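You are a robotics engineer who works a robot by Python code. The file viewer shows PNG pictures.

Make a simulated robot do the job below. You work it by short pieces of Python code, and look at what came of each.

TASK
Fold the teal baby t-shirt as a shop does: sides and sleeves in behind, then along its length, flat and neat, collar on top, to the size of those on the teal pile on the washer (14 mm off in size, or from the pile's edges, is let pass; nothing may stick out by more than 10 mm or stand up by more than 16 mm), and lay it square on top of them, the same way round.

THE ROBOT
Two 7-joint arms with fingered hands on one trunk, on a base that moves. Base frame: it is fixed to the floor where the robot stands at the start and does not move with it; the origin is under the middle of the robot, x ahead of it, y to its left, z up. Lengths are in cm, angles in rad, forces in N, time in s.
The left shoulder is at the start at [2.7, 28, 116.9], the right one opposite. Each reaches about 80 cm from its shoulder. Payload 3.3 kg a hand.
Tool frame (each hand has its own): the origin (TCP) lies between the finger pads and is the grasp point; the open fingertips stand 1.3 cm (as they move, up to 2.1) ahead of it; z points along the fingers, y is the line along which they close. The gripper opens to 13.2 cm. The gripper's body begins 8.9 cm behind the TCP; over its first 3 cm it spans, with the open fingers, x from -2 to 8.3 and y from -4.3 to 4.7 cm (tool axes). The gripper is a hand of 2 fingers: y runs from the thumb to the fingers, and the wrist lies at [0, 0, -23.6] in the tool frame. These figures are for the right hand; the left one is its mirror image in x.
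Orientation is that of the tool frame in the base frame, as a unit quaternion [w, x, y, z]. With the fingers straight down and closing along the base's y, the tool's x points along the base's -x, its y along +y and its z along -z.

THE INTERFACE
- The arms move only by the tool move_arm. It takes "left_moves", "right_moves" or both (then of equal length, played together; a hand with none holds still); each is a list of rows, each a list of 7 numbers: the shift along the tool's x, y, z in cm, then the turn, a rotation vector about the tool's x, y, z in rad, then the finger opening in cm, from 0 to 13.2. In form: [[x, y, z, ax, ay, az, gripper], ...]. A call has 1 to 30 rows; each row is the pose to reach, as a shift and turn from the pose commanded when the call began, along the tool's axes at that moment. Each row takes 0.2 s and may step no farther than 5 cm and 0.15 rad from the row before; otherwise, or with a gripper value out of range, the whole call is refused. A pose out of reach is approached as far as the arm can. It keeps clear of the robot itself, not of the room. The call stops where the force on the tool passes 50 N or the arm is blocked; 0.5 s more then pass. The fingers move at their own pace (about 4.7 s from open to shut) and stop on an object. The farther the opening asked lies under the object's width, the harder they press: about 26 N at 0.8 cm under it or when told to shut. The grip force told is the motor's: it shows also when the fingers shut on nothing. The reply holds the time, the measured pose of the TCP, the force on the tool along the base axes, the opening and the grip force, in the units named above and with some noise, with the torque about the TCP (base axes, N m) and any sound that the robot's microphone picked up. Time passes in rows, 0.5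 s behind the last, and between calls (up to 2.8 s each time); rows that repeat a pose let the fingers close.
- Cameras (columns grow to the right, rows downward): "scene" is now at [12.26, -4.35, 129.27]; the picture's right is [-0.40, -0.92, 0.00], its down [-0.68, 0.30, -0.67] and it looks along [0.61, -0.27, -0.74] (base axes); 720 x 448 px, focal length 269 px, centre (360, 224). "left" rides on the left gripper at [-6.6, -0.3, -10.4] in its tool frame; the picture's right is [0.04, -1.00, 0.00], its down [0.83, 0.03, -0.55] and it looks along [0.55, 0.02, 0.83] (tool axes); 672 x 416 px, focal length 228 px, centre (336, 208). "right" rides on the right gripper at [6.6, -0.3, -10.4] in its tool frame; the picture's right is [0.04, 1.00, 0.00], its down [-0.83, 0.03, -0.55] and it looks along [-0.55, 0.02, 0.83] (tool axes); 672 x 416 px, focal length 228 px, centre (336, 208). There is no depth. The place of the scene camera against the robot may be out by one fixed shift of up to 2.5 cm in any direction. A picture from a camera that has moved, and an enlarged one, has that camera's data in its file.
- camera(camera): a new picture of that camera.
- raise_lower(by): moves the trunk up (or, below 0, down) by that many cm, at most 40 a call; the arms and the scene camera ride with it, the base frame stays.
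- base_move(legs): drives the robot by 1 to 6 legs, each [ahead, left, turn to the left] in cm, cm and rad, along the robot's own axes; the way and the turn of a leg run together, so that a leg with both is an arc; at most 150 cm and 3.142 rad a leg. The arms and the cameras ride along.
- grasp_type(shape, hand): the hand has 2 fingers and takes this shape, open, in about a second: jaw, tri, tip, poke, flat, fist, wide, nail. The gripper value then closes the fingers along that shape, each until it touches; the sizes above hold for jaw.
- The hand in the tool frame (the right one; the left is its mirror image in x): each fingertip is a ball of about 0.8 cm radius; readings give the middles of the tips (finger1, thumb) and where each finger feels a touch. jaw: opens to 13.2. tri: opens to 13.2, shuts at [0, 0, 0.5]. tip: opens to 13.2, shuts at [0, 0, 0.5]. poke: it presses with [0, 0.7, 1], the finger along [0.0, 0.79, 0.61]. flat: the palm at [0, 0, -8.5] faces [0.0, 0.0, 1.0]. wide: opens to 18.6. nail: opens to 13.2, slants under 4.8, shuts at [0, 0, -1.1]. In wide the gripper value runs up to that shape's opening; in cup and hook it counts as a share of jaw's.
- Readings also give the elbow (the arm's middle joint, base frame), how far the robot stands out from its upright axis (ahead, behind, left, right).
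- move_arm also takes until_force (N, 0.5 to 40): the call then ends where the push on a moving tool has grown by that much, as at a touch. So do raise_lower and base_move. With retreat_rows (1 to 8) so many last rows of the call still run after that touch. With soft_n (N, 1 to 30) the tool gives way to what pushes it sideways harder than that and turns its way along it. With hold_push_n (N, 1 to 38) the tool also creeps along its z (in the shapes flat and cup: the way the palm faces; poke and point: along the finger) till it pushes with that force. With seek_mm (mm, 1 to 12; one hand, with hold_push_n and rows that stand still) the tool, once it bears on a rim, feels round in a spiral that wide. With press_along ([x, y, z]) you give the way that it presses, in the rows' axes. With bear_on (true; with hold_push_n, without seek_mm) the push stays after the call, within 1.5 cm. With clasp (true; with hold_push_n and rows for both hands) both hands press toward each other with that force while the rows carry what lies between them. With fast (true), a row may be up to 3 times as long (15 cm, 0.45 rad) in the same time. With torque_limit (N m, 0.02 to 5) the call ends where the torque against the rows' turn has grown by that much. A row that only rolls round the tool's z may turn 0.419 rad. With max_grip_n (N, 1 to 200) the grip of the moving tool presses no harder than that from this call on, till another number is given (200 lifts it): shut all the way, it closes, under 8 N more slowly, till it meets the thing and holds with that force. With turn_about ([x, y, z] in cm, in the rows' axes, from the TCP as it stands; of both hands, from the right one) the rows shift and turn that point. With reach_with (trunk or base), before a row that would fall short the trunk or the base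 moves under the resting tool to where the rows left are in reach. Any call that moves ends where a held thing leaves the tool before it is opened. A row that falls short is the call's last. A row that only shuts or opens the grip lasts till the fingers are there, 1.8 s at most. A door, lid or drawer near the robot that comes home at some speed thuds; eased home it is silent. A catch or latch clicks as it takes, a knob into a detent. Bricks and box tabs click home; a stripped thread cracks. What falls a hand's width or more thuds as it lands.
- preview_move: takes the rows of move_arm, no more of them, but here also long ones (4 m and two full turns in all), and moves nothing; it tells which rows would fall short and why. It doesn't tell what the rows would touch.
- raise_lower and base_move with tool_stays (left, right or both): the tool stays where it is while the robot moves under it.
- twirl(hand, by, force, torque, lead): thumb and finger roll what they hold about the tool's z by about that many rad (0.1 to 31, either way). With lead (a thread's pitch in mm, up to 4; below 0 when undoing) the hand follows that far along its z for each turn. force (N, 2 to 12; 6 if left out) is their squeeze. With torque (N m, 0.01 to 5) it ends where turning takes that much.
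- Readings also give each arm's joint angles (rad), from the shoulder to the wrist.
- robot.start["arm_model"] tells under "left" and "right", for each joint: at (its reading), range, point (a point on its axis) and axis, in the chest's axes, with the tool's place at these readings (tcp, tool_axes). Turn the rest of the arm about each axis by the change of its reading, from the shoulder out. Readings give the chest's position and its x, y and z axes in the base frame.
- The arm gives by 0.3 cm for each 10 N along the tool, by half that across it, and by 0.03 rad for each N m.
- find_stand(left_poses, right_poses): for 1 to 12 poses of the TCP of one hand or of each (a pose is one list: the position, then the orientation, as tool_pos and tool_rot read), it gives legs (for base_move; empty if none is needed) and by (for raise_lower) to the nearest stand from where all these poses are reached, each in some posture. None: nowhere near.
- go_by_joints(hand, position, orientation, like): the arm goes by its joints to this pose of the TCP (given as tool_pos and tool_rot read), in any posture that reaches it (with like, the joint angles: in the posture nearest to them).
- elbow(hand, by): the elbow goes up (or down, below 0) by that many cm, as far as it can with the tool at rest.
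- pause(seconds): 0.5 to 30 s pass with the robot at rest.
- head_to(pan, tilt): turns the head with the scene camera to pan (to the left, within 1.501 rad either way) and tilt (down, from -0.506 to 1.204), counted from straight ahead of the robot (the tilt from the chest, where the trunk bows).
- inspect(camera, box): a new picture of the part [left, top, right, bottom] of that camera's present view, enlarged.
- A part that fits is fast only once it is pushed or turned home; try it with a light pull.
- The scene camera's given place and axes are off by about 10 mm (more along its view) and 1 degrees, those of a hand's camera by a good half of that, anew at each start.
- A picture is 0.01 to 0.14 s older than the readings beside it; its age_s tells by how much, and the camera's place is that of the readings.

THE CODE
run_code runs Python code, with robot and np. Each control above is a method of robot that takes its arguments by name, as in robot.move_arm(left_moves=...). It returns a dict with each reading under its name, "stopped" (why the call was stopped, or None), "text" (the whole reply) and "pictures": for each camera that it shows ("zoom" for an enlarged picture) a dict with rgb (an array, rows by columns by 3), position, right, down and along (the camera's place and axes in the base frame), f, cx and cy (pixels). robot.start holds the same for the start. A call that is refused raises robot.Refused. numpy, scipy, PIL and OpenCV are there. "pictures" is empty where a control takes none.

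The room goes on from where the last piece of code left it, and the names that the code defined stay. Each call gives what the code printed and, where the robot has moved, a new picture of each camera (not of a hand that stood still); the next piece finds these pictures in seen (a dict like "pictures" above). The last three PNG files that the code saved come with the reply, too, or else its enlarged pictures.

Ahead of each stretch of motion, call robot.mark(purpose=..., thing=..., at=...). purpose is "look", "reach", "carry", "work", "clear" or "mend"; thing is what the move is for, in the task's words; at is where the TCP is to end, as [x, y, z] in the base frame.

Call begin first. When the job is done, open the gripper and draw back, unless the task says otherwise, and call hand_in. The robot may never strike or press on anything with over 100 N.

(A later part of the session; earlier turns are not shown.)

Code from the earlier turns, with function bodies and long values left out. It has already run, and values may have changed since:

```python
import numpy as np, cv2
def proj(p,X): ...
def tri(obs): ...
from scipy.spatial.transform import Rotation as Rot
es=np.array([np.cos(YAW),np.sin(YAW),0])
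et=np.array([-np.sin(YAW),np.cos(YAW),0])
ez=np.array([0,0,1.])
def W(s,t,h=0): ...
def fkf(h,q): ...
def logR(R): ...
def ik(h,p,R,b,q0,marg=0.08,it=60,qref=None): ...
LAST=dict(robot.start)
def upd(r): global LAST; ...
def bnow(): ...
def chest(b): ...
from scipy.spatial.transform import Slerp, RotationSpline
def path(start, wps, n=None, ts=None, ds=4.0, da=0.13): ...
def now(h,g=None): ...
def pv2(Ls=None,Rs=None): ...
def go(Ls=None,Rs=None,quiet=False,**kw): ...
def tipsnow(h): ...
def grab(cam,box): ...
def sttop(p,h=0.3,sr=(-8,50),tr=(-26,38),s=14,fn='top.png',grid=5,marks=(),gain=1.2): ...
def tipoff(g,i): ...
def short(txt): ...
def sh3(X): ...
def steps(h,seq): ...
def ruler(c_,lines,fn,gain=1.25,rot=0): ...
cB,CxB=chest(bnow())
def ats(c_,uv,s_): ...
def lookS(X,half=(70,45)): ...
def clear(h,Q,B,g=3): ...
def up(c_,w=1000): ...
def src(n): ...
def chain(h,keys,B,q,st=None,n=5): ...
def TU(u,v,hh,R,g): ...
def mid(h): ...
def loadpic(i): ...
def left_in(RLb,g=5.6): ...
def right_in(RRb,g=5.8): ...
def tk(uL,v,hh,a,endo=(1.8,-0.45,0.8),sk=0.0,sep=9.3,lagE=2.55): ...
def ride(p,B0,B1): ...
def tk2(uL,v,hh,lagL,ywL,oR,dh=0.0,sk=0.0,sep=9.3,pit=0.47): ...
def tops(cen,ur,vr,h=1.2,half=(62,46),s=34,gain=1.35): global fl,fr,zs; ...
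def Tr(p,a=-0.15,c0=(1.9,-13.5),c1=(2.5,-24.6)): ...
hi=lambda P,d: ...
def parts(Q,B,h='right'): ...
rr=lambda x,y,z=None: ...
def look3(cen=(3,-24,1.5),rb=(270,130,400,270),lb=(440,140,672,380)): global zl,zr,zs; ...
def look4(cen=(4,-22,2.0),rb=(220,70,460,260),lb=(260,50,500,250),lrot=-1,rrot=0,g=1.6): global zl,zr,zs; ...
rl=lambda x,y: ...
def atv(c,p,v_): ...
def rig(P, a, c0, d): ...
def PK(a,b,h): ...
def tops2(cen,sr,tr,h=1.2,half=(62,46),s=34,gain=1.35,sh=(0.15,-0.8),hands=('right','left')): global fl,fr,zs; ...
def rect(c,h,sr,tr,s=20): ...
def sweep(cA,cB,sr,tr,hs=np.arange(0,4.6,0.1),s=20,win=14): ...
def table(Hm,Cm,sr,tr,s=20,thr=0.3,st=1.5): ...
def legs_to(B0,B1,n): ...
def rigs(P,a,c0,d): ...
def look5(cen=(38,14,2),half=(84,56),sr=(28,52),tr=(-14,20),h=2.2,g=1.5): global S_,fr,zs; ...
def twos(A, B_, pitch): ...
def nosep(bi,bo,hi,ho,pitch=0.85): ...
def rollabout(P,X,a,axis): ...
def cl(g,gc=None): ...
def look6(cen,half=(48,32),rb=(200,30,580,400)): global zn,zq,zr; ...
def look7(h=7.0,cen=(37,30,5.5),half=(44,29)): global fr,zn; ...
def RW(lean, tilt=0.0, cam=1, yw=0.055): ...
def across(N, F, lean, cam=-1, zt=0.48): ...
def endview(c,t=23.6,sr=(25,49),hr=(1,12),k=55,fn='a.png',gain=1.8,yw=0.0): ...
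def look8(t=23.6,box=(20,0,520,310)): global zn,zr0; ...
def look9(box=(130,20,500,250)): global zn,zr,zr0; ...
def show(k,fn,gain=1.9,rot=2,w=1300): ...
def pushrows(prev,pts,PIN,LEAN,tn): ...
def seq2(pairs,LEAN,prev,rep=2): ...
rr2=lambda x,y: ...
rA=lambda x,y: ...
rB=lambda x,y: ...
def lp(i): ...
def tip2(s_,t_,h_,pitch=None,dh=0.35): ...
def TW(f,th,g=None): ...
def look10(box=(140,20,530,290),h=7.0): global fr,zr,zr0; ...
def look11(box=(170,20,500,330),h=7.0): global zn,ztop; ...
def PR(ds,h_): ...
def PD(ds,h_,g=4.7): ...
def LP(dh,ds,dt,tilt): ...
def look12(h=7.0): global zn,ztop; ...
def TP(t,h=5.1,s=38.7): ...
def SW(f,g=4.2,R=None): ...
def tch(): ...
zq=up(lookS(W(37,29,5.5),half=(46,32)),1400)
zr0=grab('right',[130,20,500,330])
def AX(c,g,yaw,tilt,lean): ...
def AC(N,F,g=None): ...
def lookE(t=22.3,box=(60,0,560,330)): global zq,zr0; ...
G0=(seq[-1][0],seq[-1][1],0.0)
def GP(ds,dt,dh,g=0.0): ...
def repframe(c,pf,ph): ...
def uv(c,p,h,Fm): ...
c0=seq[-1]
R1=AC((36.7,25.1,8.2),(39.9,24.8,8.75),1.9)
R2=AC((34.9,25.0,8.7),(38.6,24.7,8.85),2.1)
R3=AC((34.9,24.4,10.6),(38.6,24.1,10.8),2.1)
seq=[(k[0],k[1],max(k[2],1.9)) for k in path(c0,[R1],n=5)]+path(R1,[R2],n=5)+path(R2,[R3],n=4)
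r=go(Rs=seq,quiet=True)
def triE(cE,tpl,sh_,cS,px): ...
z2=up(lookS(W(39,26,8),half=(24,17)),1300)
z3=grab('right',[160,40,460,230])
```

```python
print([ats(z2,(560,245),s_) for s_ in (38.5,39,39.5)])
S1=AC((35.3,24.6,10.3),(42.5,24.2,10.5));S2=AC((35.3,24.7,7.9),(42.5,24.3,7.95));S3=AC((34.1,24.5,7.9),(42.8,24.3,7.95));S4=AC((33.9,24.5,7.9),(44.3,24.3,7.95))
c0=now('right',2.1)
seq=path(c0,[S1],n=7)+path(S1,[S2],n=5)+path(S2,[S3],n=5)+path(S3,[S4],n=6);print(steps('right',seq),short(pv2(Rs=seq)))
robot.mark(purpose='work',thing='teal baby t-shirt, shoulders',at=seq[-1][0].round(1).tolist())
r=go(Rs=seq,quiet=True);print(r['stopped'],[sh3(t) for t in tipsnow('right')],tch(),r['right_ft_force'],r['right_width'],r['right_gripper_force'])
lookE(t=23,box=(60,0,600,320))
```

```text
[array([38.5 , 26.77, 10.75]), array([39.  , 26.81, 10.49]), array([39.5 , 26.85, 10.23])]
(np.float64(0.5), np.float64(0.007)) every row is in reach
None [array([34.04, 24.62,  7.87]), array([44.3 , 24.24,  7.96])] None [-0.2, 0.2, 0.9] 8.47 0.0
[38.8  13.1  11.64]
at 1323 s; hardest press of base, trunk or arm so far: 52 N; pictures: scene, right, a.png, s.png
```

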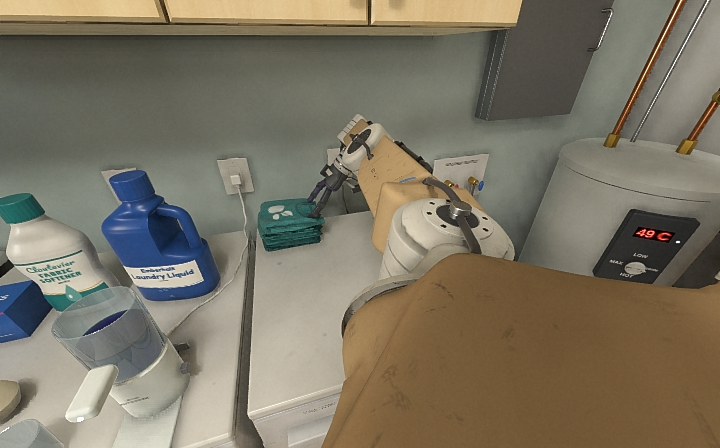

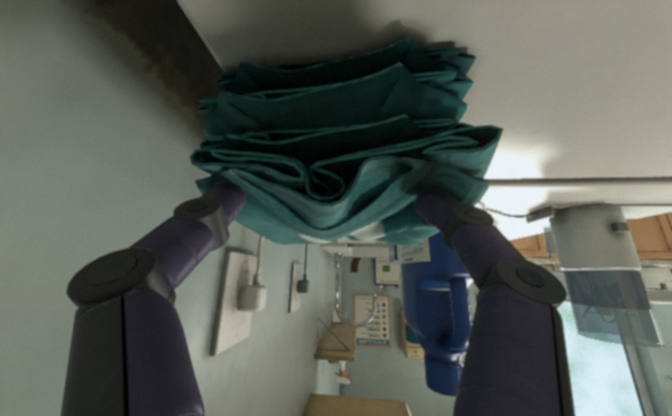

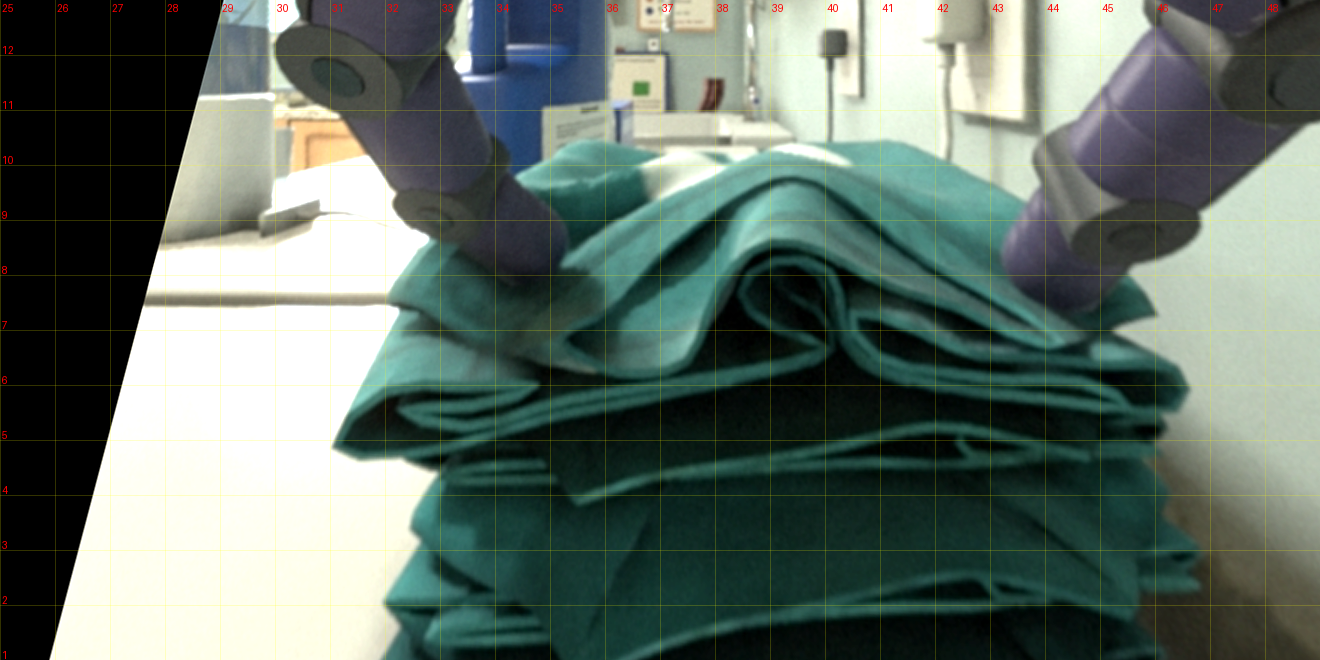

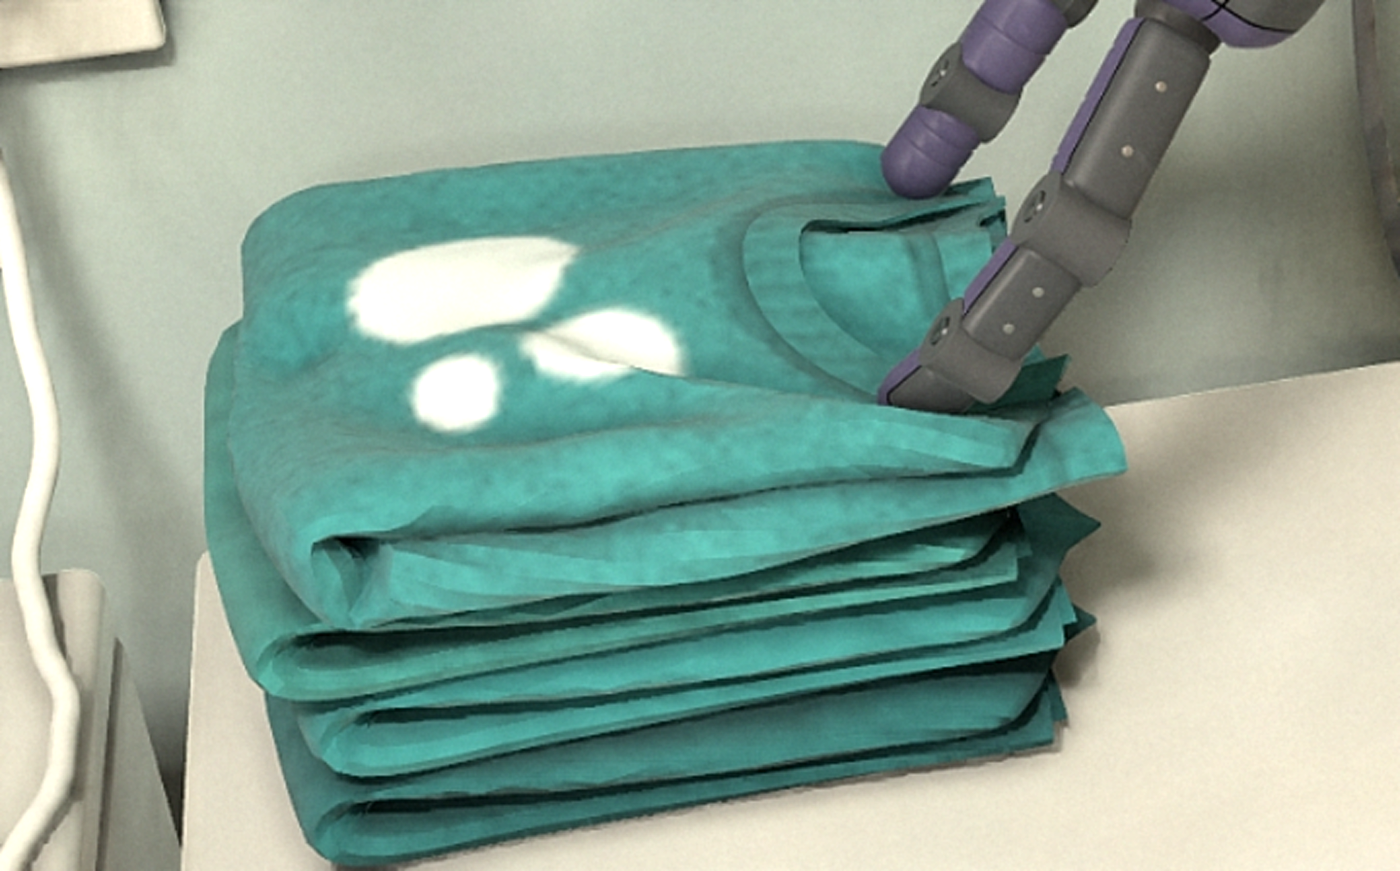

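```python
Fm=repframe(zq,(295,698),(1017,580));print(Fm)
for p in [(360,628),(480,610),(600,590),(700,579),(800,560),(900,530),(1000,499),(1122,470)]: print(p,uv(zq,p,6.25,Fm))
for nm,a,b in [('near neck',(35.3,6.75),(1066,355)),('near shoulder',(32.1,7.5),(1020,465)),('hem loop bottom',(31.5,4.65),(1125,468)),('front collar inner top',(39.4,9.75),(803,232)),('far neck',(44.3,6.75),(990,180))]:
    print(nm,triE(zr0,23,a,zq,b))
z2=up(lookS(W(37,29,7.5),half=(36,22)),1400);ruler(z2,[],'s.png',1.7)
```

```text
(array([32.55, 22.78]), array([-0.09357516,  0.99561222]), array([0.99561222, 0.09357516]))
(360, 628) ([30.37, 35.51], 'u 12.88 v -0.98')
(480, 610) ([30.55, 33.22], 'u 10.58 v -1.01')
(600, 590) ([30.81, 30.91], 'u 8.26 v -0.97')
(700, 579) ([30.82, 28.96], 'u 6.31 v -1.14')
(800, 560) ([31.13, 26.99], 'u 4.32 v -1.02')
(900, 530) ([31.85, 24.98], 'u 2.26 v -0.49')
(1000, 499) ([32.62, 22.93], 'u 0.14 v 0.08')
(1122, 470) ([33.25, 20.38], 'u -2.45 v 0.47')
near neck (array([35.88, 21.26,  7.57]), array([0.03, 0.03]))
near shoulder (array([32.06, 22.47,  7.44]), array([0.08, 0.08]))
hem loop bottom (array([33.21, 20.29,  6.29]), array([0.03, 0.03]))
front collar inner top (array([39.61, 26.61,  9.13]), array([0.01, 0.01]))
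far neck (array([43.78, 22.55,  7.53]), array([0.25, 0.25]))
at 1323 s; hardest press of base, trunk or arm so far: 52 N; pictures: s.png
```

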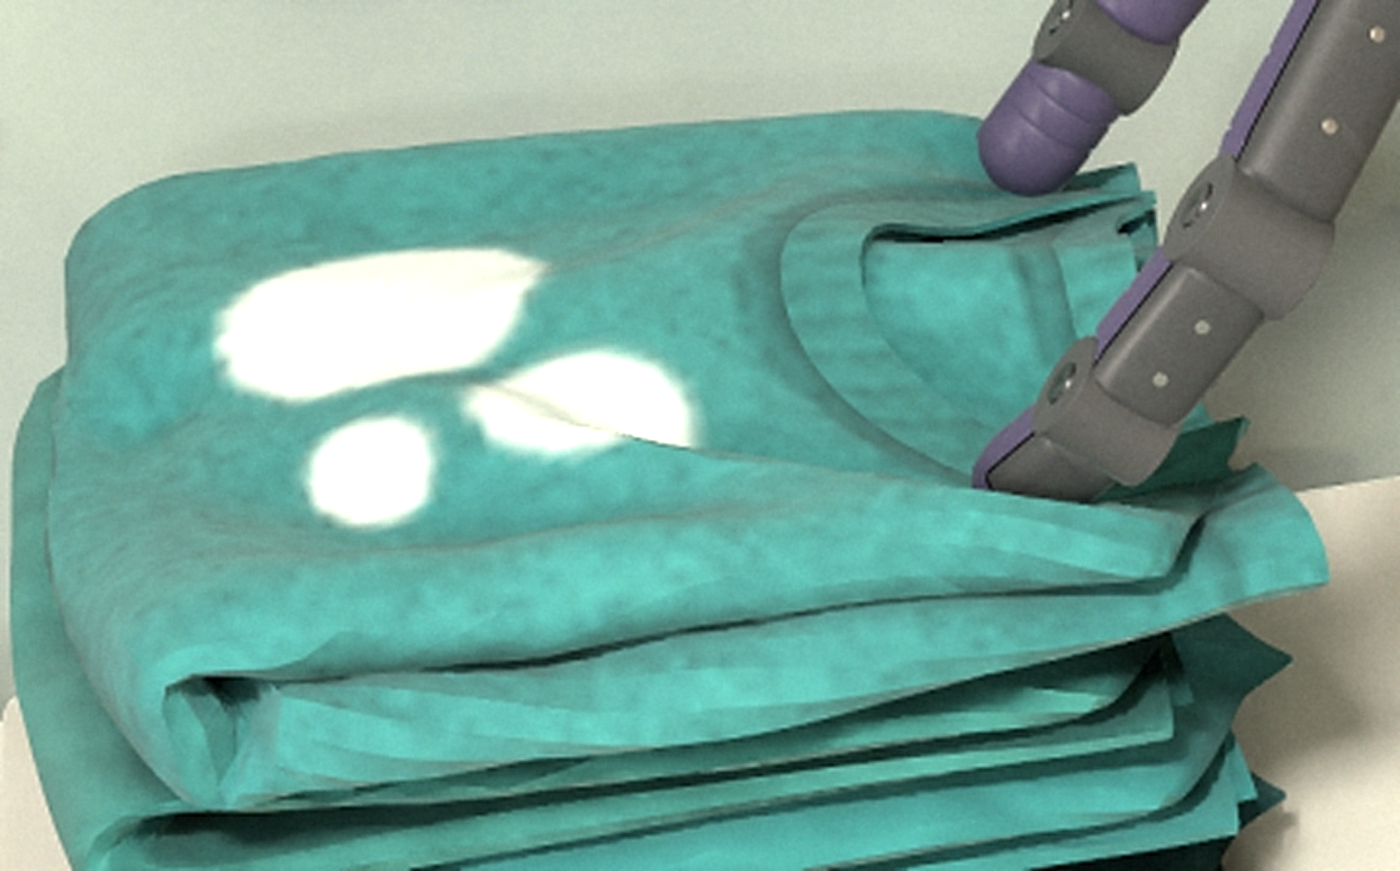

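```python
PITCH=0.95
U1=AC((33.9,24.2,10.6),(44.3,24.0,10.7))
U2=TW((37.6,29.0,13.0),(37.6,36.0,13.0));U3=TW((38.2,35.3,10.6),(38.2,40.4,10.6))
seq=path(S4,[U1],n=3)+path(U1,[U2],n=14);print(steps('right',seq),short(pv2(Rs=seq+path(U2,[U3],n=4))))
robot.mark(purpose='reach',thing='teal baby t-shirt, fold',at=U3[0].round(1).tolist())
r=go(Rs=seq,quiet=True);print(r['stopped'],[sh3(t) for t in tipsnow('right')],np.round(LAST['right_joint angles'],2))
cA=grab('right',[130,60,560,416]);print(sh3(cA['position']))
r=go(Rs=path(U2,[U3],n=5),quiet=True);print(r['stopped'],[sh3(t) for t in tipsnow('right')])
cB=grab('right',[200,40,660,416]);print(sh3(cB['position']))
sttop(cA,h=7,sr=(26,50),tr=(17,44),s=36,fn='a.png',grid=2,gain=1.7);sttop(cB,h=7,sr=(26,50),tr=(17,44),s=36,fn='b.png',grid=2,gain=1.7)
zq=up(lookS(W(37,29,5.5),half=(46,32)),1400);ruler(zq,[],'s.png',1.6)
```

```text
(np.float64(0.91), np.float64(0.14)) [('right', '5, 6, 7, 8, 9, 10, 11, 12, 13,', '(1 is at the shoulder)')]
None [array([34.38, 24.34, 10.34]), array([43.79, 25.39, 11.19])] [ 1.68  1.1  -2.57  0.03 -0.64  1.52 -0.74]
[39.71 13.91 15.45]
Traceback (most recent call last):
  File "code824", line 8, in <module>
    r=go(Rs=path(U2,[U3],n=5),quiet=True);print(r['stopped'],[sh3(t) for t in tipsnow('right')])
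  File "code22", line 14, in go
    r=upd(robot.move_arm(**kw))
          ~~~~~~~~~~~~~~^^^^^^
Refused: row 1 steps farther than a row can; nothing moved
at 1325 s; hardest press of base, trunk or arm so far: 52 N; pictures: scene, right, 3215_zoom.png
```

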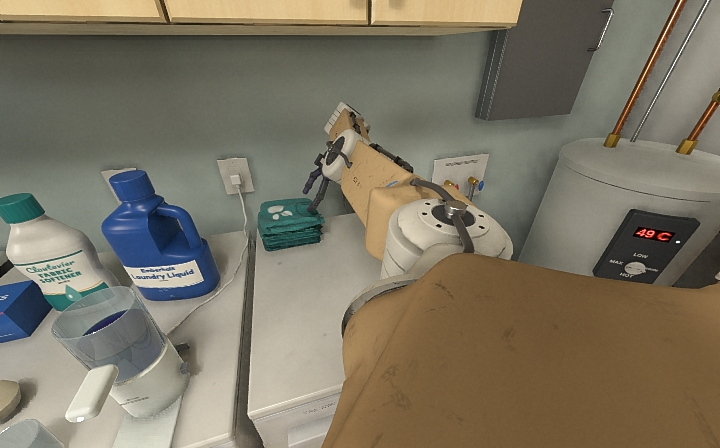

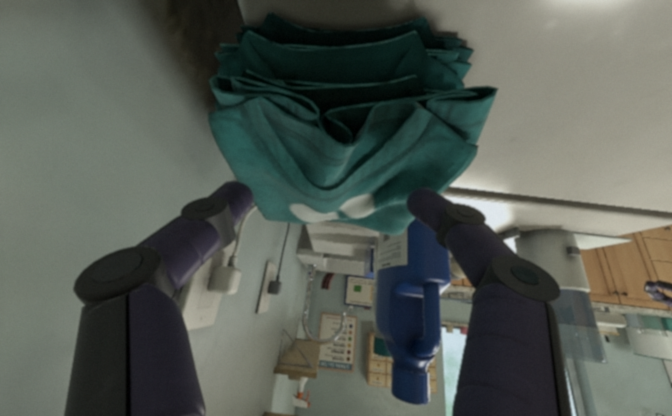

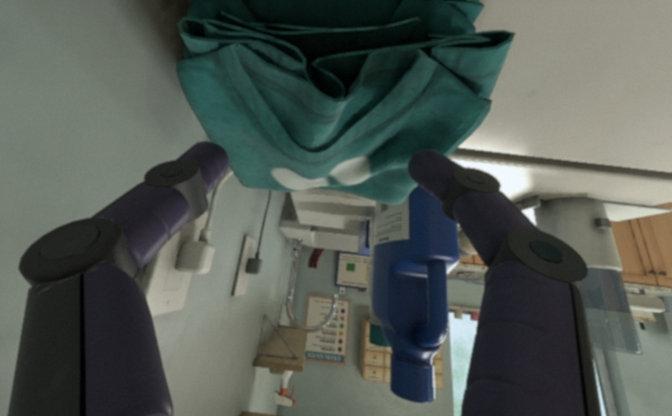

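```python
c0=now('right');print(sh3(c0[0]),sh3(c0[0]-23.6*c0[1][:,2]))
Rh=Slerp([0,1],Rot.from_matrix([c0[1],U2[1]]))([0.15,0.5]).as_matrix()
Tt=lambda a:Rot.from_rotvec(-a*et).as_matrix()
V1=(W(37.5,24.6,14.0),Tt(0.3)@Rh[0],8.0);V2=(W(36.8,28.0,14.5),Tt(0.3)@Rh[1],6.8)
seq=path(c0,[V1,V2,U2],n=20);print(steps('right',seq),short(pv2(Rs=seq+path(U2,[U3],n=4))))
for k in seq[::3]: print([sh3(k[0]+k[1]@tipoff(k[2],j)).round(1).tolist() for j in (0,1)],sh3(k[0]-23.6*k[1][:,2]).round(1))
endview(cA,t=23,yw=0.1,hr=(1,13))
```

```text
[39.   24.53 11.15] [38.63 10.86 30.38]
(np.float64(0.82), np.float64(0.095)) [('right', '1, 2, 4, 5, 6, 7, 8, 9, 10, 11', '(1 is at the shoulder)')]
[[34.0, 24.2, 10.7], [43.4, 25.5, 12.3]] [37.  11.5 31.5]
[[33.7, 23.6, 11.4], [42.2, 26.0, 15.2]] [32.3 13.1 33.6]
[[33.8, 23.3, 11.6], [40.9, 27.2, 16.1]] [29.2 15.9 34.5]
[[34.4, 24.4, 11.9], [39.7, 29.8, 16.2]] [26.8 20.7 34.9]
[[35.3, 25.5, 12.4], [38.9, 32.0, 15.8]] [25.3 24.8 34.7]
[[36.3, 26.8, 12.8], [38.3, 33.9, 14.8]] [24.8 28.2 34.2]
[[37.3, 28.4, 13.0], [37.7, 35.5, 13.5]] [23.9 31.5 33.1]
at 1325 s; hardest press of base, trunk or arm so far: 52 N; pictures: scene, a.png
```

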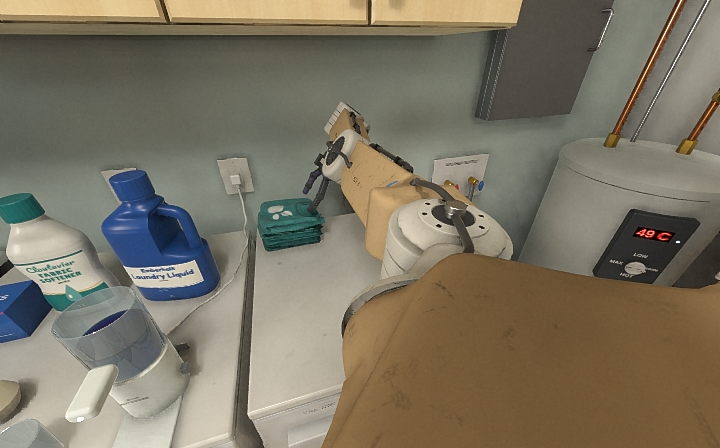

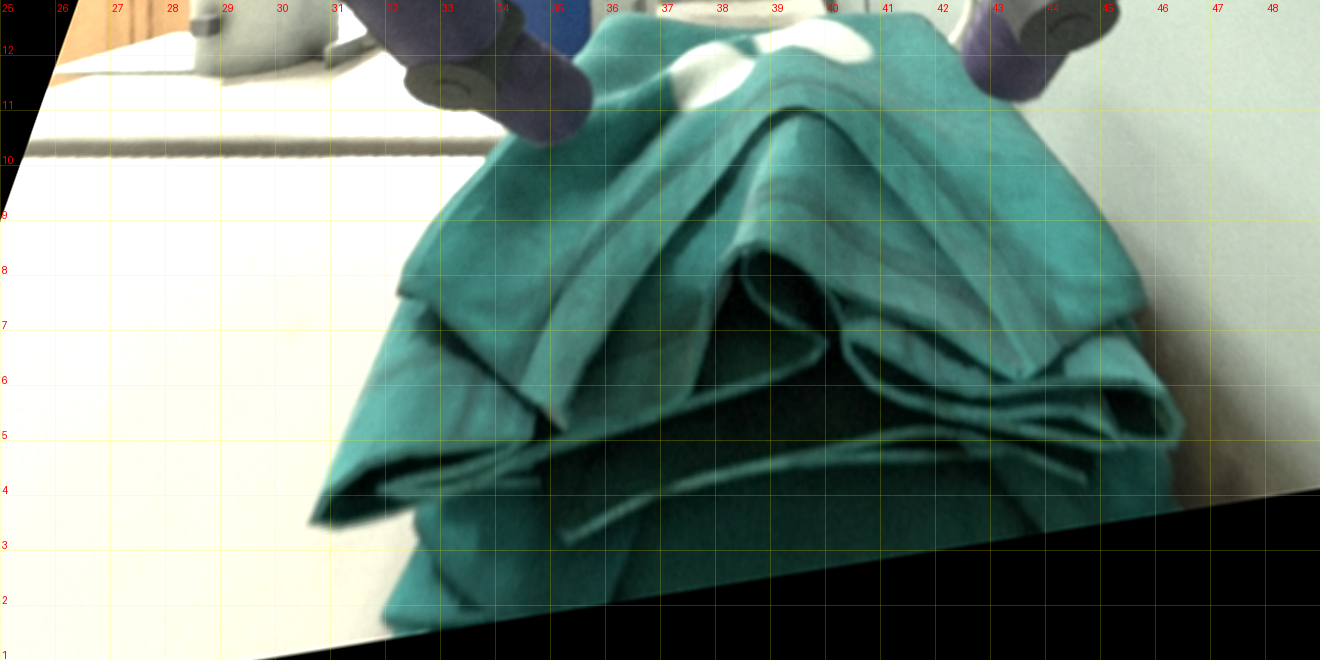

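```python
print(pv2(Rs=seq)[:900])
def tryv(wps,n=22):
    s_=path(c0,wps,n=n);return steps('right',s_),short(pv2(Rs=s_))
Va=(c0[0]-2.5*es+1.0*ez,c0[1],8.0)
print(1,tryv([Va],n=4))
print(2,tryv([Va,V1,V2,U2]))
Vb=(W(37.0,24.3,13.0),Tt(0.3)@c0[1],8.0)
print(3,tryv([Vb],n=5))
print(4,tryv([Vb,V2,U2]))
Vc=(W(36.5,24.0,12.5),Rot.from_rotvec(-0.25*ez).as_matrix()@Tt(0.2)@c0[1],8.0)
print(5,tryv([Vc],n=5))
print(6,tryv([Vc,V2,U2]))
```

```text
right hand would fall short: row 1, 2, 4, 5, 6, 7, 8, 9, 10, 11, 12, 13, 14, 15, 16, 17, 18, 19, 20 (row 1: joint 3, 4 at its end (1 is at the shoulder); short by 0.8 cm and 0.07 rad; another posture of the arm reaches the last pose; with reach_with the robot looks for a place from which the rows are in reach)
1 ((np.float64(0.67), np.float64(0.0)), [('right', '2, 3, 4', '(1 is at the shoulder)')])
2 ((np.float64(2.7), np.float64(0.091)), [('right', '1, 2, 4, 5, 6, 7, 8, 9, 10, 11', '(1 is at the shoulder)')])
3 ((np.float64(0.55), np.float64(0.06)), [('right', '4, 5', '(1 is at the shoulder)')])
4 ((np.float64(1.03), np.float64(0.09)), [('right', '3, 4, 5, 6, 7, 8, 9, 10, 11, 1', '(1 is at the shoulder)')])
5 ((np.float64(0.58), np.float64(0.064)), [('right', '3', '(1 is at the shoulder)')])
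6 ((np.float64(1.17), np.float64(0.1)), [('right', '2, 3, 4, 5, 6, 7, 8, 9, 10, 11', '(1 is at the shoulder)')])
at 1325 s; hardest press of base, trunk or arm so far: 52 N; pictures: scene
```

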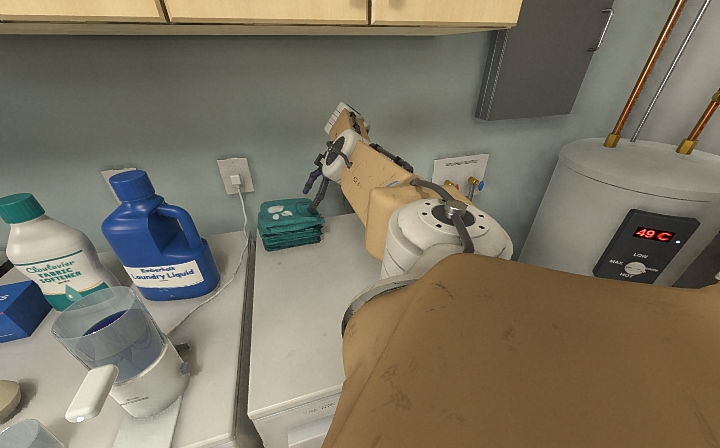

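```python
B=bnow();q0=np.array(LAST['right_joint angles']);c_,Cx=chest(B)
U2=TW((37.6,27.5,13.5),(37.6,37.6,13.5))
for qs in ([1.95,1.1,-1.9,1.05,-1.25,-0.36,-2.1],[1.8,1.0,-2.2,1.0,-0.9,-0.3,-2.0]):
    q1,e,P=ik('right',U2[0],U2[1],B,np.array(qs),it=80);print(q1.round(2),e)
    for a in np.linspace(0,1,9):
        T,Rt,P,A=fkf('right',q0+(q1-q0)*a);p=c_+Cx@T;R=Cx@Rt
        print('  ',round(a,2),[sh3(p+R@tipoff(8.45,j)).round(1).tolist() for j in (0,1)],'cam',sh3(p+R@np.array([8.3,0,-10.4])).round(1),'wr',sh3(p-23.6*R[:,2]).round(1))
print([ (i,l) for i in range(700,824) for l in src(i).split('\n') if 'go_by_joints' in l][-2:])
```

```text
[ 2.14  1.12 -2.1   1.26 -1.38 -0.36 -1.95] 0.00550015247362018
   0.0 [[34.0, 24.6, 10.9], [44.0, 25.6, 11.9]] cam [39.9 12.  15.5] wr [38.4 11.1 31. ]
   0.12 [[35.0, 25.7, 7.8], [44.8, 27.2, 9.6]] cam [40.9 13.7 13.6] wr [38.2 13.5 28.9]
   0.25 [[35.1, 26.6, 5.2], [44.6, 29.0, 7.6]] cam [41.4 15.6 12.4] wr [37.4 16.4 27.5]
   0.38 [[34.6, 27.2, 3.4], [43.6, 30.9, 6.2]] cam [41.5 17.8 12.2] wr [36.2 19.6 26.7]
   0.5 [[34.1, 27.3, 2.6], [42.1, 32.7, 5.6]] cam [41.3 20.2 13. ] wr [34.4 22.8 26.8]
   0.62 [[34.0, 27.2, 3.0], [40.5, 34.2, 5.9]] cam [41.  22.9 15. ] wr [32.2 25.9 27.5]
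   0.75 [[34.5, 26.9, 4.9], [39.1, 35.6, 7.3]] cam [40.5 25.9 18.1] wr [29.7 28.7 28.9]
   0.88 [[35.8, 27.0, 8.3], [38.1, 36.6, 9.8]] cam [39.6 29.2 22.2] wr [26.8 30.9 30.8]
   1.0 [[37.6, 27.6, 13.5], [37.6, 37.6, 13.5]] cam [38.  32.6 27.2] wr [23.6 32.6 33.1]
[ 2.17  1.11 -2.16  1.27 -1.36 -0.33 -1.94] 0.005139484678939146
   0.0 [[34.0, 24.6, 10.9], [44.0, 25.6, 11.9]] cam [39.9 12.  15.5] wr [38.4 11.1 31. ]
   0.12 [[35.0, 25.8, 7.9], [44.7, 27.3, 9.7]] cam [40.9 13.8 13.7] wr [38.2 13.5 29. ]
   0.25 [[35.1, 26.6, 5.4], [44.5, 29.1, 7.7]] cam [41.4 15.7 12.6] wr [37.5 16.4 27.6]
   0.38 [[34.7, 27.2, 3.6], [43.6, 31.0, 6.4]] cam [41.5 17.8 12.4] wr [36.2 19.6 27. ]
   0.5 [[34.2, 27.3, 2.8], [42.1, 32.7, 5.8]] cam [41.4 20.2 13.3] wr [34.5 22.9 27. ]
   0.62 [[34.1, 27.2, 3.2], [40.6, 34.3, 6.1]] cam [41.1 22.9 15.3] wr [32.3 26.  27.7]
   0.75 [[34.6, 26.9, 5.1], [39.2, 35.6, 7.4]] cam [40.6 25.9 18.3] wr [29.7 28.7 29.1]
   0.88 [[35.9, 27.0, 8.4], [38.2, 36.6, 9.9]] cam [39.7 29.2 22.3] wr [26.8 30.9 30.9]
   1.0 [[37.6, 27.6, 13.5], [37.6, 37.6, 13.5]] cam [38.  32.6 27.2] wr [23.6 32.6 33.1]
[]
at 1325 s; hardest press of base, trunk or arm so far: 52 N; pictures: none, as the robot has not moved
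```

```python
def jpath(q1,n=11):
    o=[]
    for a in np.linspace(0,1,n):
        T,Rt,P,A=fkf('right',q0+(q1-q0)*a);p=c_+Cx@T;R=Cx@Rt
        o.append([sh3(p+R@tipoff(8.45,j)) for j in (0,1)]+[sh3(p+R@np.array([8.3,0,-10.4])),sh3(p-23.6*R[:,2])])
    return np.array(o)
best=[]
for pos in [(36,24,16),(35,24,18),(36,25,19)]:
  for tl in (0.15,0.3):
    for f in (0.0,0.15,0.3):
        R_=Tt(tl)@Slerp([0,1],Rot.from_matrix([c0[1],U2[1]]))([f])[0].as_matrix()
        for qs in ([1.9,1.25,-2.3,0.6,-0.9,1.0,-0.9],[2.1,1.45,-2.1,0.75,-1.1,0.7,-1.0]):
            q1,e,P=ik('right',W(*pos),R_,B,np.array(qs),it=80)
            if e<0.1 and q1[3]>0.5:
                o=jpath(q1);best.append((round(float(o[1:,:2,2].min()),1),pos,tl,f,q1.round(2).tolist(),float(o[:,:,0].max().round(1)),float(o[-1,3,2].round(1))))
for b in sorted(best,key=lambda b:-b[0])[:10]: print(b)
```

```text
(6.0, (36, 24, 16), 0.3, 0.0, [1.74, 1.66, -1.26, 1.1, -1.39, 0.16, -1.2], 44.3, 34.2)
(6.0, (36, 24, 16), 0.3, 0.0, [1.74, 1.66, -1.26, 1.1, -1.39, 0.16, -1.2], 44.3, 34.2)
(4.2, (35, 24, 18), 0.3, 0.0, [1.34, 1.7, -0.87, 1.19, -1.39, 0.2, -1.12], 44.0, 36.2)
at 1325 s; hardest press of base, trunk or arm so far: 52 N; pictures: none, as the robot has not moved
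```

```python
from scipy.optimize import least_squares
Rw=Tt(0.15)@c0[1];pw=W(36.5,24.5,17.0)
def res(q1):
    T,Rt,P,A=fkf('right',q1);p=c_+Cx@T;R=Cx@Rt;o=jpath(q1,9)
    need=10.9+np.linspace(0,1,9)*2.0
    return np.r_[(p-pw)*0.3,logR(R@Rw.T)*3,np.maximum(0,need-o[:,0,2])*3,np.maximum(0,need-o[:,1,2])*3,max(0,0.65-q1[3])*20,max(0,-2.35-q1[2])*20,max(0,-1.3-q1[4])*20,(q1-q0)*0.3]
sol=least_squares(res,q0+np.array([0.2,0.2,0.25,0.6,-0.2,-0.4,0]));q1=sol.x;print(q1.round(2));o=jpath(q1,7)
for x in o: print(x.round(1).tolist())
T,Rt,P,A=fkf('right',q1);pJ=c_+Cx@T;RJ=Cx@Rt
E,Q=chain('right',[(W(37,28,15.5),Slerp([0,1],Rot.from_matrix([RJ,U2[1]]))([0.5])[0].as_matrix(),8),U2],B,q1,st=(pJ,RJ,8.4),n=8);print(E.max(),Q[::3].round(2))
```

```text
[ 2.51  1.4  -2.35  0.65 -1.31  0.59 -1.29]
[[34.0, 24.6, 10.9], [44.0, 25.6, 11.9], [39.9, 12.0, 15.5], [38.4, 11.1, 31.0]]
[[35.7, 24.8, 11.7], [45.6, 25.1, 13.2], [40.4, 11.7, 15.9], [38.1, 10.0, 31.2]]
[[36.5, 25.0, 12.3], [46.4, 24.7, 14.1], [40.5, 11.5, 16.1], [37.6, 9.4, 31.3]]
[[36.5, 25.2, 12.7], [46.4, 24.7, 14.8], [40.2, 11.6, 16.4], [36.9, 9.2, 31.5]]
[[35.8, 25.4, 13.2], [45.6, 25.0, 15.4], [39.6, 11.8, 16.8], [36.1, 9.4, 31.9]]
[[34.6, 25.6, 13.7], [44.3, 25.6, 16.0], [38.8, 12.2, 17.6], [35.1, 9.9, 32.5]]
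[[33.0, 25.6, 14.3], [42.6, 26.4, 17.0], [37.9, 12.6, 18.6], [34.0, 10.3, 33.5]]
0.006054950975285324 [[ 2.5   1.36 -2.38  0.66 -1.31  0.58 -1.34]
 [ 2.5   1.28 -2.44  0.75 -1.31  0.48 -1.49]
 [ 2.52  1.23 -2.47  0.91 -1.31  0.31 -1.59]
 [ 2.48  1.17 -2.49  1.06 -1.29  0.15 -1.67]
 [ 2.41  1.1  -2.49  1.2  -1.26 -0.02 -1.76]
 [ 2.33  1.04 -2.49  1.32 -1.24 -0.2  -1.85]]
at 1325 s; hardest press of base, trunk or arm so far: 52 N; pictures: none, as the robot has not moved
```

```python
qq=Rot.from_matrix(RJ).as_quat()
robot.mark(purpose='mend',thing='teal baby t-shirt, fold',at=pJ.round(1).tolist())
r=upd(robot.go_by_joints(hand='right',position=pJ.tolist(),orientation=[qq[3],qq[0],qq[1],qq[2]],like=q1.tolist()))
print(r['stopped'],[sh3(t) for t in tipsnow('right')],np.round(LAST['right_joint angles'],2))
c0=now('right');U2=TW((37.6,29.0,13.0),(37.6,36.0,13.0))
seq=path(c0,[(W(37,28,15.5),Slerp([0,1],Rot.from_matrix([c0[1],U2[1]]))([0.5])[0].as_matrix(),7),U2],n=16)
pvr=short(pv2(Rs=seq+path(U2,[U3],n=4)));print(steps('right',seq),pvr)
if pvr=='every row is in reach':
    robot.mark(purpose='reach',thing='teal baby t-shirt, fold',at=U3[0].round(1).tolist())
    r=go(Rs=seq,quiet=True);print(r['stopped'],[sh3(t) for t in tipsnow('right')],np.round(LAST['right_joint angles'],2))
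    cA=grab('right',[130,60,560,416]);print(sh3(cA['position']))
    r=go(Rs=path(U2,[U3],n=5),quiet=True);print(r['stopped'],[sh3(t) for t in tipsnow('right')])
    cB=grab('right',[200,40,660,416]);print(sh3(cB['position']))
    sttop(cA,h=7,sr=(26,50),tr=(17,44),s=36,fn='a.png',grid=2,gain=1.7);sttop(cB,h=7,sr=(26,50),tr=(17,44),s=36,fn='b.png',grid=2,gain=1.7)
zq=up(lookS(W(37,29,5.5),half=(46,32)),1400);ruler(zq,[],'s.png',1.6)
```

```text
None [array([33.07, 25.62, 14.31]), array([42.56, 26.39, 16.96])] [ 2.46  1.38 -2.28  0.61 -1.35  0.57 -1.31]
(np.float64(0.78), np.float64(0.111)) every row is in reach
None [array([37.63, 29.07, 12.99]), array([37.65, 35.99, 12.94])] [ 2.27  1.07 -2.36  1.31 -1.28 -0.26 -1.87]
[36.69 32.59 24.88]
None [array([38.23, 35.49, 10.57]), array([38.18, 40.5 , 10.49])]
[37.3  38.01 22.49]
at 1332 s; hardest press of base, trunk or arm so far: 52 N; pictures: scene, right, a.png, b.png, s.png
```

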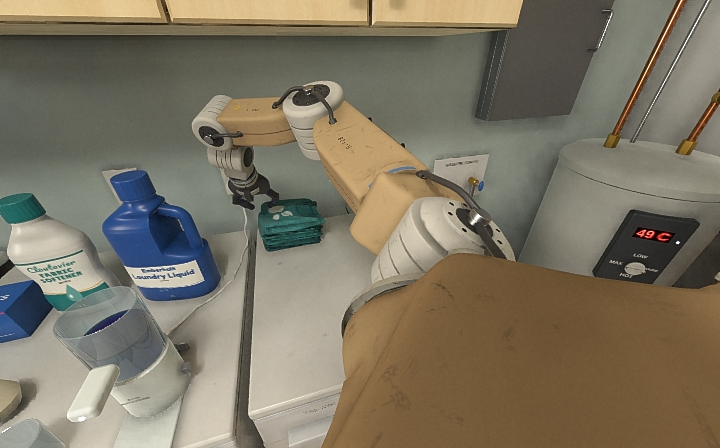

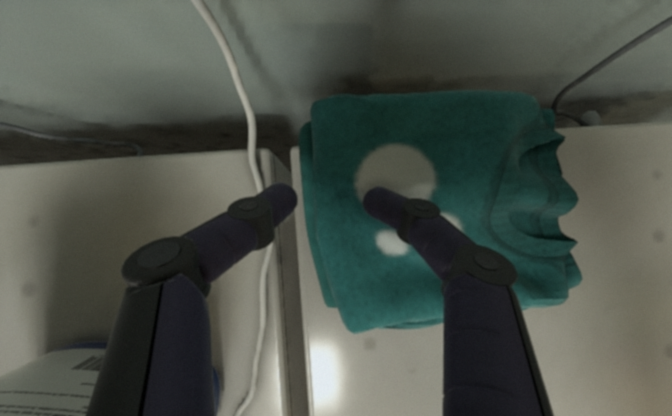

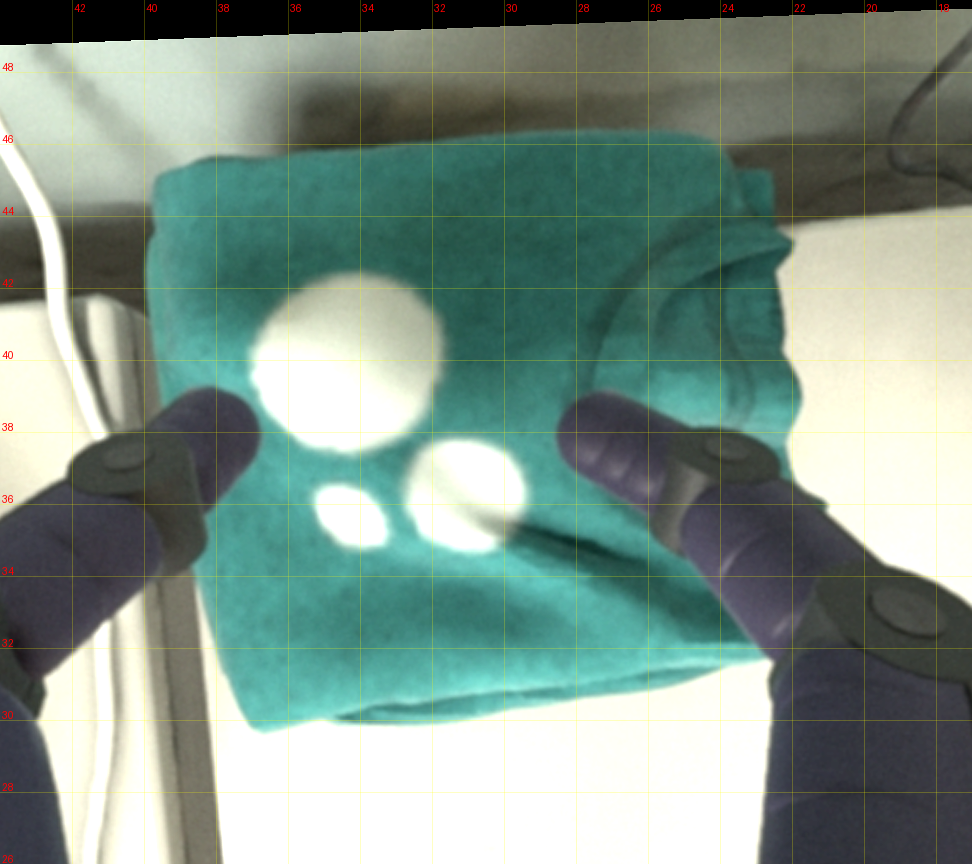

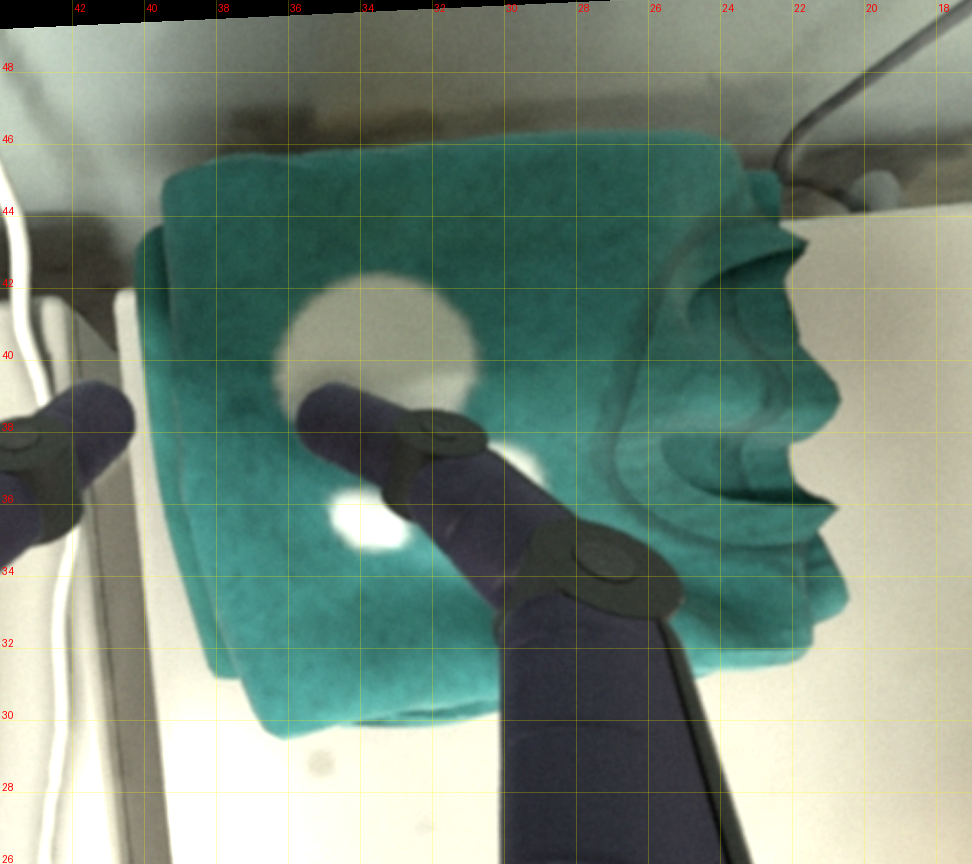

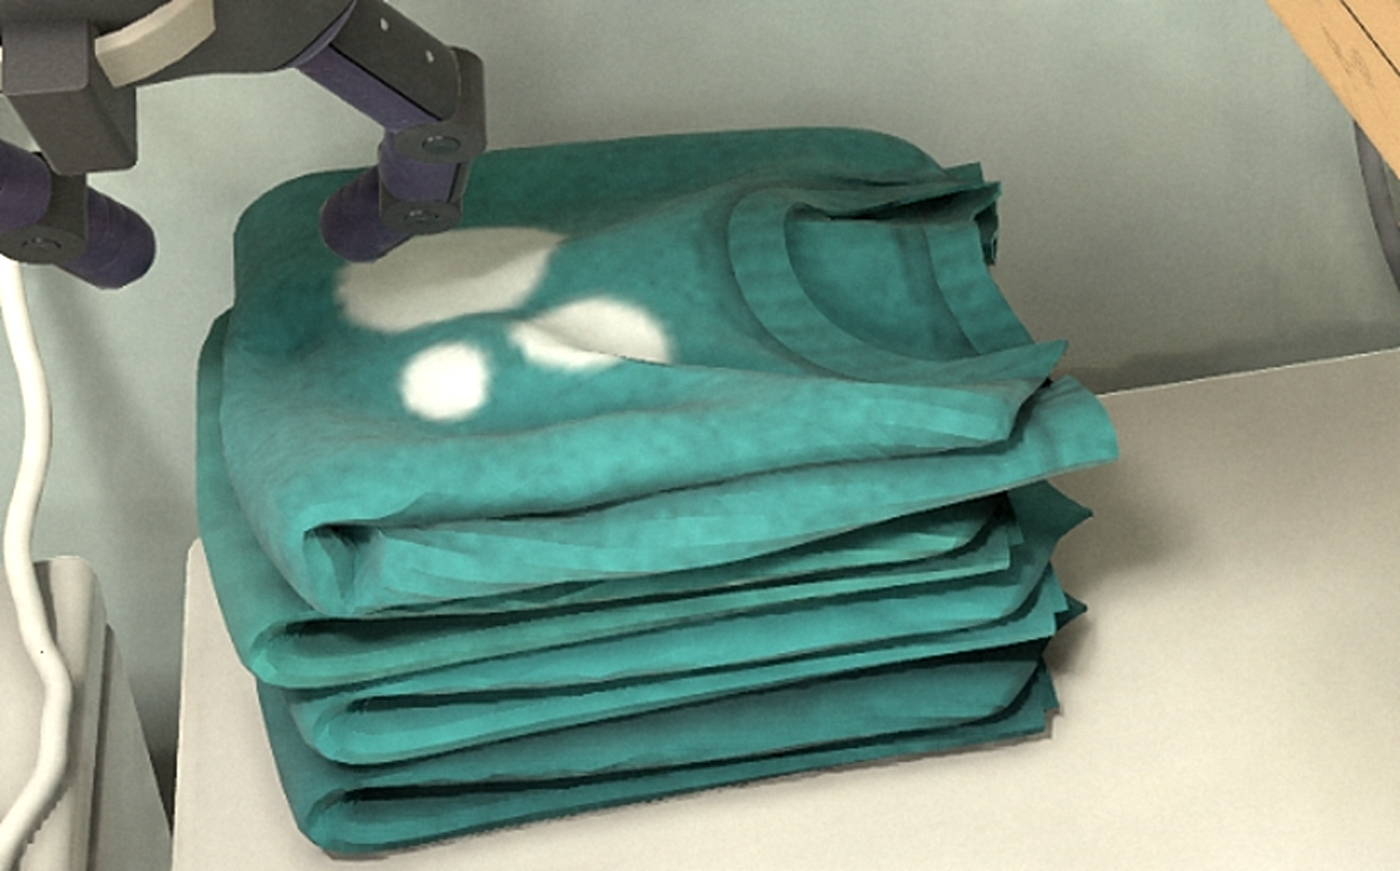

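```python
sr,tr=(29,47.5),(20,41)
Hm,Cm=sweep(cA,cB,sr,tr,hs=np.arange(6,10.6,0.1),s=20,win=14)
table(Hm,Cm,sr,tr,thr=0.3,st=1.3)
```

```text
40.0  38.7  37.4  36.1  34.8  33.5  32.2  30.9  29.6  28.3  27.0  25.7  24.4  23.1  21.8  20.5
 46.5  10.5  10.5  10.5  10.5   6.0   6.4   6.8   6.8   7.3   7.7   7.9   6.2  10.5   7.9     .  10.2
 45.5  10.5  10.5  10.5  10.5   7.0   7.0   8.0   8.4   8.7   8.7   8.5   7.0  10.5   7.4   9.0     .
 44.5   8.8     .     .     .   8.9   9.0   9.0   8.9   8.8   8.8   8.7   8.1   7.7   7.5   7.2   6.2
 43.5   9.6     .     .   8.9   9.0  10.5   8.9   8.8   8.7   8.7   8.7   8.3   7.8   7.6   7.5   7.1
 42.5     .   8.8   8.9   8.9   8.7   8.4   8.6   8.7   8.8   8.9   8.8   8.4   7.9   7.7   7.7   7.3
 41.5   9.0   9.0   8.9   8.9   8.7   8.6   8.6   8.7   8.9   9.2   8.9   8.4   7.9   7.7   7.7  10.3
 40.5   9.1     .   8.9   8.9   8.8   8.8   8.9   8.9   9.2   9.4   9.0   8.5   8.1   7.9   8.1   8.0
 39.5   9.1     .     .   9.0   9.6   9.4   9.2   9.2   9.4   9.5     .   8.8   8.8   8.7   8.8   8.3
 38.5     .     .     .     .     .     .     .     .   9.2     .     .   9.0   8.8   8.9   8.9   8.4
 37.5     .     .     .     .     .     .     .     .   9.1     .     .   8.6     .   8.7   8.5   7.2
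 36.5     .     .     .   8.3   8.2   7.9     .     .     .     .   7.2     .     .     .   7.6   7.1
 35.5     .     .     .   8.1   8.0   8.1     .     .  10.5     .     .     .     .     .     .     .
 34.5     .     .   8.3   8.3   8.0   8.1     .  10.5     .     .   8.9   8.3     .     .     .     .
 33.5     .     .   8.6   8.7   8.3   8.1     .   9.9   7.6     .  10.2   9.1   9.2   9.0     .     .
 32.5     .     .     .   8.8   8.9   8.9   8.8     .     .   6.0  10.4   9.3   8.6   6.8     .     .
 31.5     .     .   8.2   8.7   8.9   8.8   8.5     .     .     .     .   9.5   8.3   6.5     .     .
 30.5   9.7     .   8.1   8.4   8.6   8.4   8.0   7.3     .     .     .     .   7.6   6.2     .     .
 29.5     .  10.4   7.1   8.1   8.3   7.8   7.6   6.9     .     .     .     .     .   6.1     .     .
at 1332 s; hardest press of base, trunk or arm so far: 52 N; pictures: none, as the robot has not moved
```

```python
PITCH=0.85
fa,ta=np.array((39.5,35.9,10.0)),np.array((38.1,40.6,6.95))
fb,tb=np.array((38.6,37.2,7.9)),np.array((38.1,38.75,6.92))
F1=TW(fa+(0,0.2,1.2),ta+(0,0.3,1.8));F2=TW(fa,ta);F3=TW(fb,tb);F4=TW(fb+(0.6,1.8,0.9),tb+(0.6,1.8,0.9))
for k in (F1,F2,F3,F4): print(sh3(k[0]),round(k[2],2),'wrist',sh3(k[0]-23.6*k[1][:,2]))
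c0=now('right',U3[2]);seq=path(c0,[F1,F2],n=10)
print(steps('right',seq),short(pv2(Rs=seq+path(F2,[F3,F4],n=6))))
B=bnow();E,Q=chain('right',[F1,F2,F3,F4],B,np.array(LAST['right_joint angles']),st=c0);print(E.max(),Q[4::5].round(2),[c.min().round(1) for c in clear('right',Q,B,g=4)])
```

```text
[38.44 38.55 10.28] 3.92 wrist [20.51 41.06 25.43]
[38.42 38.32  8.76] 4.13 wrist [19.68 41.78 22.69]
[37.97 38.03  7.7 ] 0.25 wrist [19.28 40.93 21.82]
[38.57 39.83  8.6 ] 0.25 wrist [19.88 42.73 22.72]
(np.float64(1.19), np.float64(0.068)) every row is in reach
0.016186827242813402 [[ 1.95  0.77 -2.38  1.13 -1.2  -0.42 -2.12]
 [ 1.88  0.72 -2.41  1.11 -1.2  -0.46 -2.11]
 [ 1.88  0.75 -2.42  1.17 -1.18 -0.49 -2.09]
 [ 1.86  0.69 -2.41  1.05 -1.17 -0.43 -2.15]] [np.float64(11.1), np.float64(10.5), np.float64(15.2)]
at 1332 s; hardest press of base, trunk or arm so far: 52 N; pictures: scene
```

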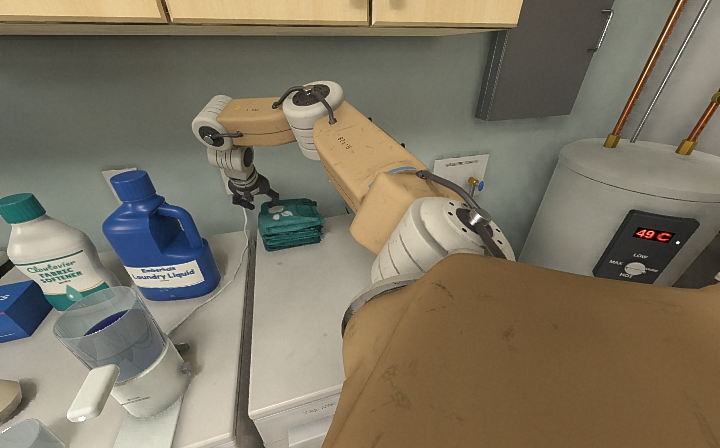

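```python
PITCH=0.92
fa,ta=np.array((39.9,36.0,10.0)),np.array((37.9,40.5,6.95))
fb,tb=np.array((38.7,37.25,7.85)),np.array((38.0,38.7,6.92))
F1=TW(fa+(0,0.2,1.0),ta+(0,0.4,1.7));F2=TW(fa,ta);F3=TW(fb,tb);F4=TW(fb+(0.6,1.8,0.9),tb+(0.6,1.8,0.9))
for k in (F1,F2,F3,F4): print(sh3(k[0]),round(k[2],2),'wrist',sh3(k[0]-23.6*k[1][:,2]))
seq=path(c0,[F1,F2],n=10);pvr=short(pv2(Rs=seq+path(F2,[F3,F4],n=6)));print(steps('right',seq),pvr)
assert pvr=='every row is in reach'
robot.mark(purpose='reach',thing='teal baby t-shirt, fold',at=F2[0].round(1).tolist())
r=go(Rs=seq,quiet=True,until_force=5);print(r['stopped'],[sh3(t) for t in tipsnow('right')],tch(),r['right_ft_force'])
def lookF(box=(190,40,560,380)):
    global zr0,zq
    zr0=grab('right',list(box));print(sh3(zr0['position']));sttop(zr0,h=7,sr=(27,48),tr=(24,45),s=42,fn='a.png',grid=2,gain=1.7)
    zq=up(lookS(W(37,31,5.5),half=(46,32)),1400);ruler(zq,[],'s.png',1.6)
lookF()
```

```text
[38.56 38.57 10.16] 3.97 wrist [21.65 39.59 26.59]
[38.53 38.29  8.78] 4.14 wrist [20.38 40.36 23.72]
[37.99 38.    7.7 ] 0.21 wrist [20.1  39.21 23.04]
[38.59 39.8   8.6 ] 0.21 wrist [20.7  41.01 23.94]
(np.float64(0.96), np.float64(0.073)) every row is in reach
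None [array([40.01, 36.03,  9.94]), array([37.9 , 40.53,  6.98])] None [0.0, 0.2, 0.7]
[34.4  43.14 18.44]
at 1335 s; hardest press of base, trunk or arm so far: 52 N; pictures: scene, right, a.png, s.png
```

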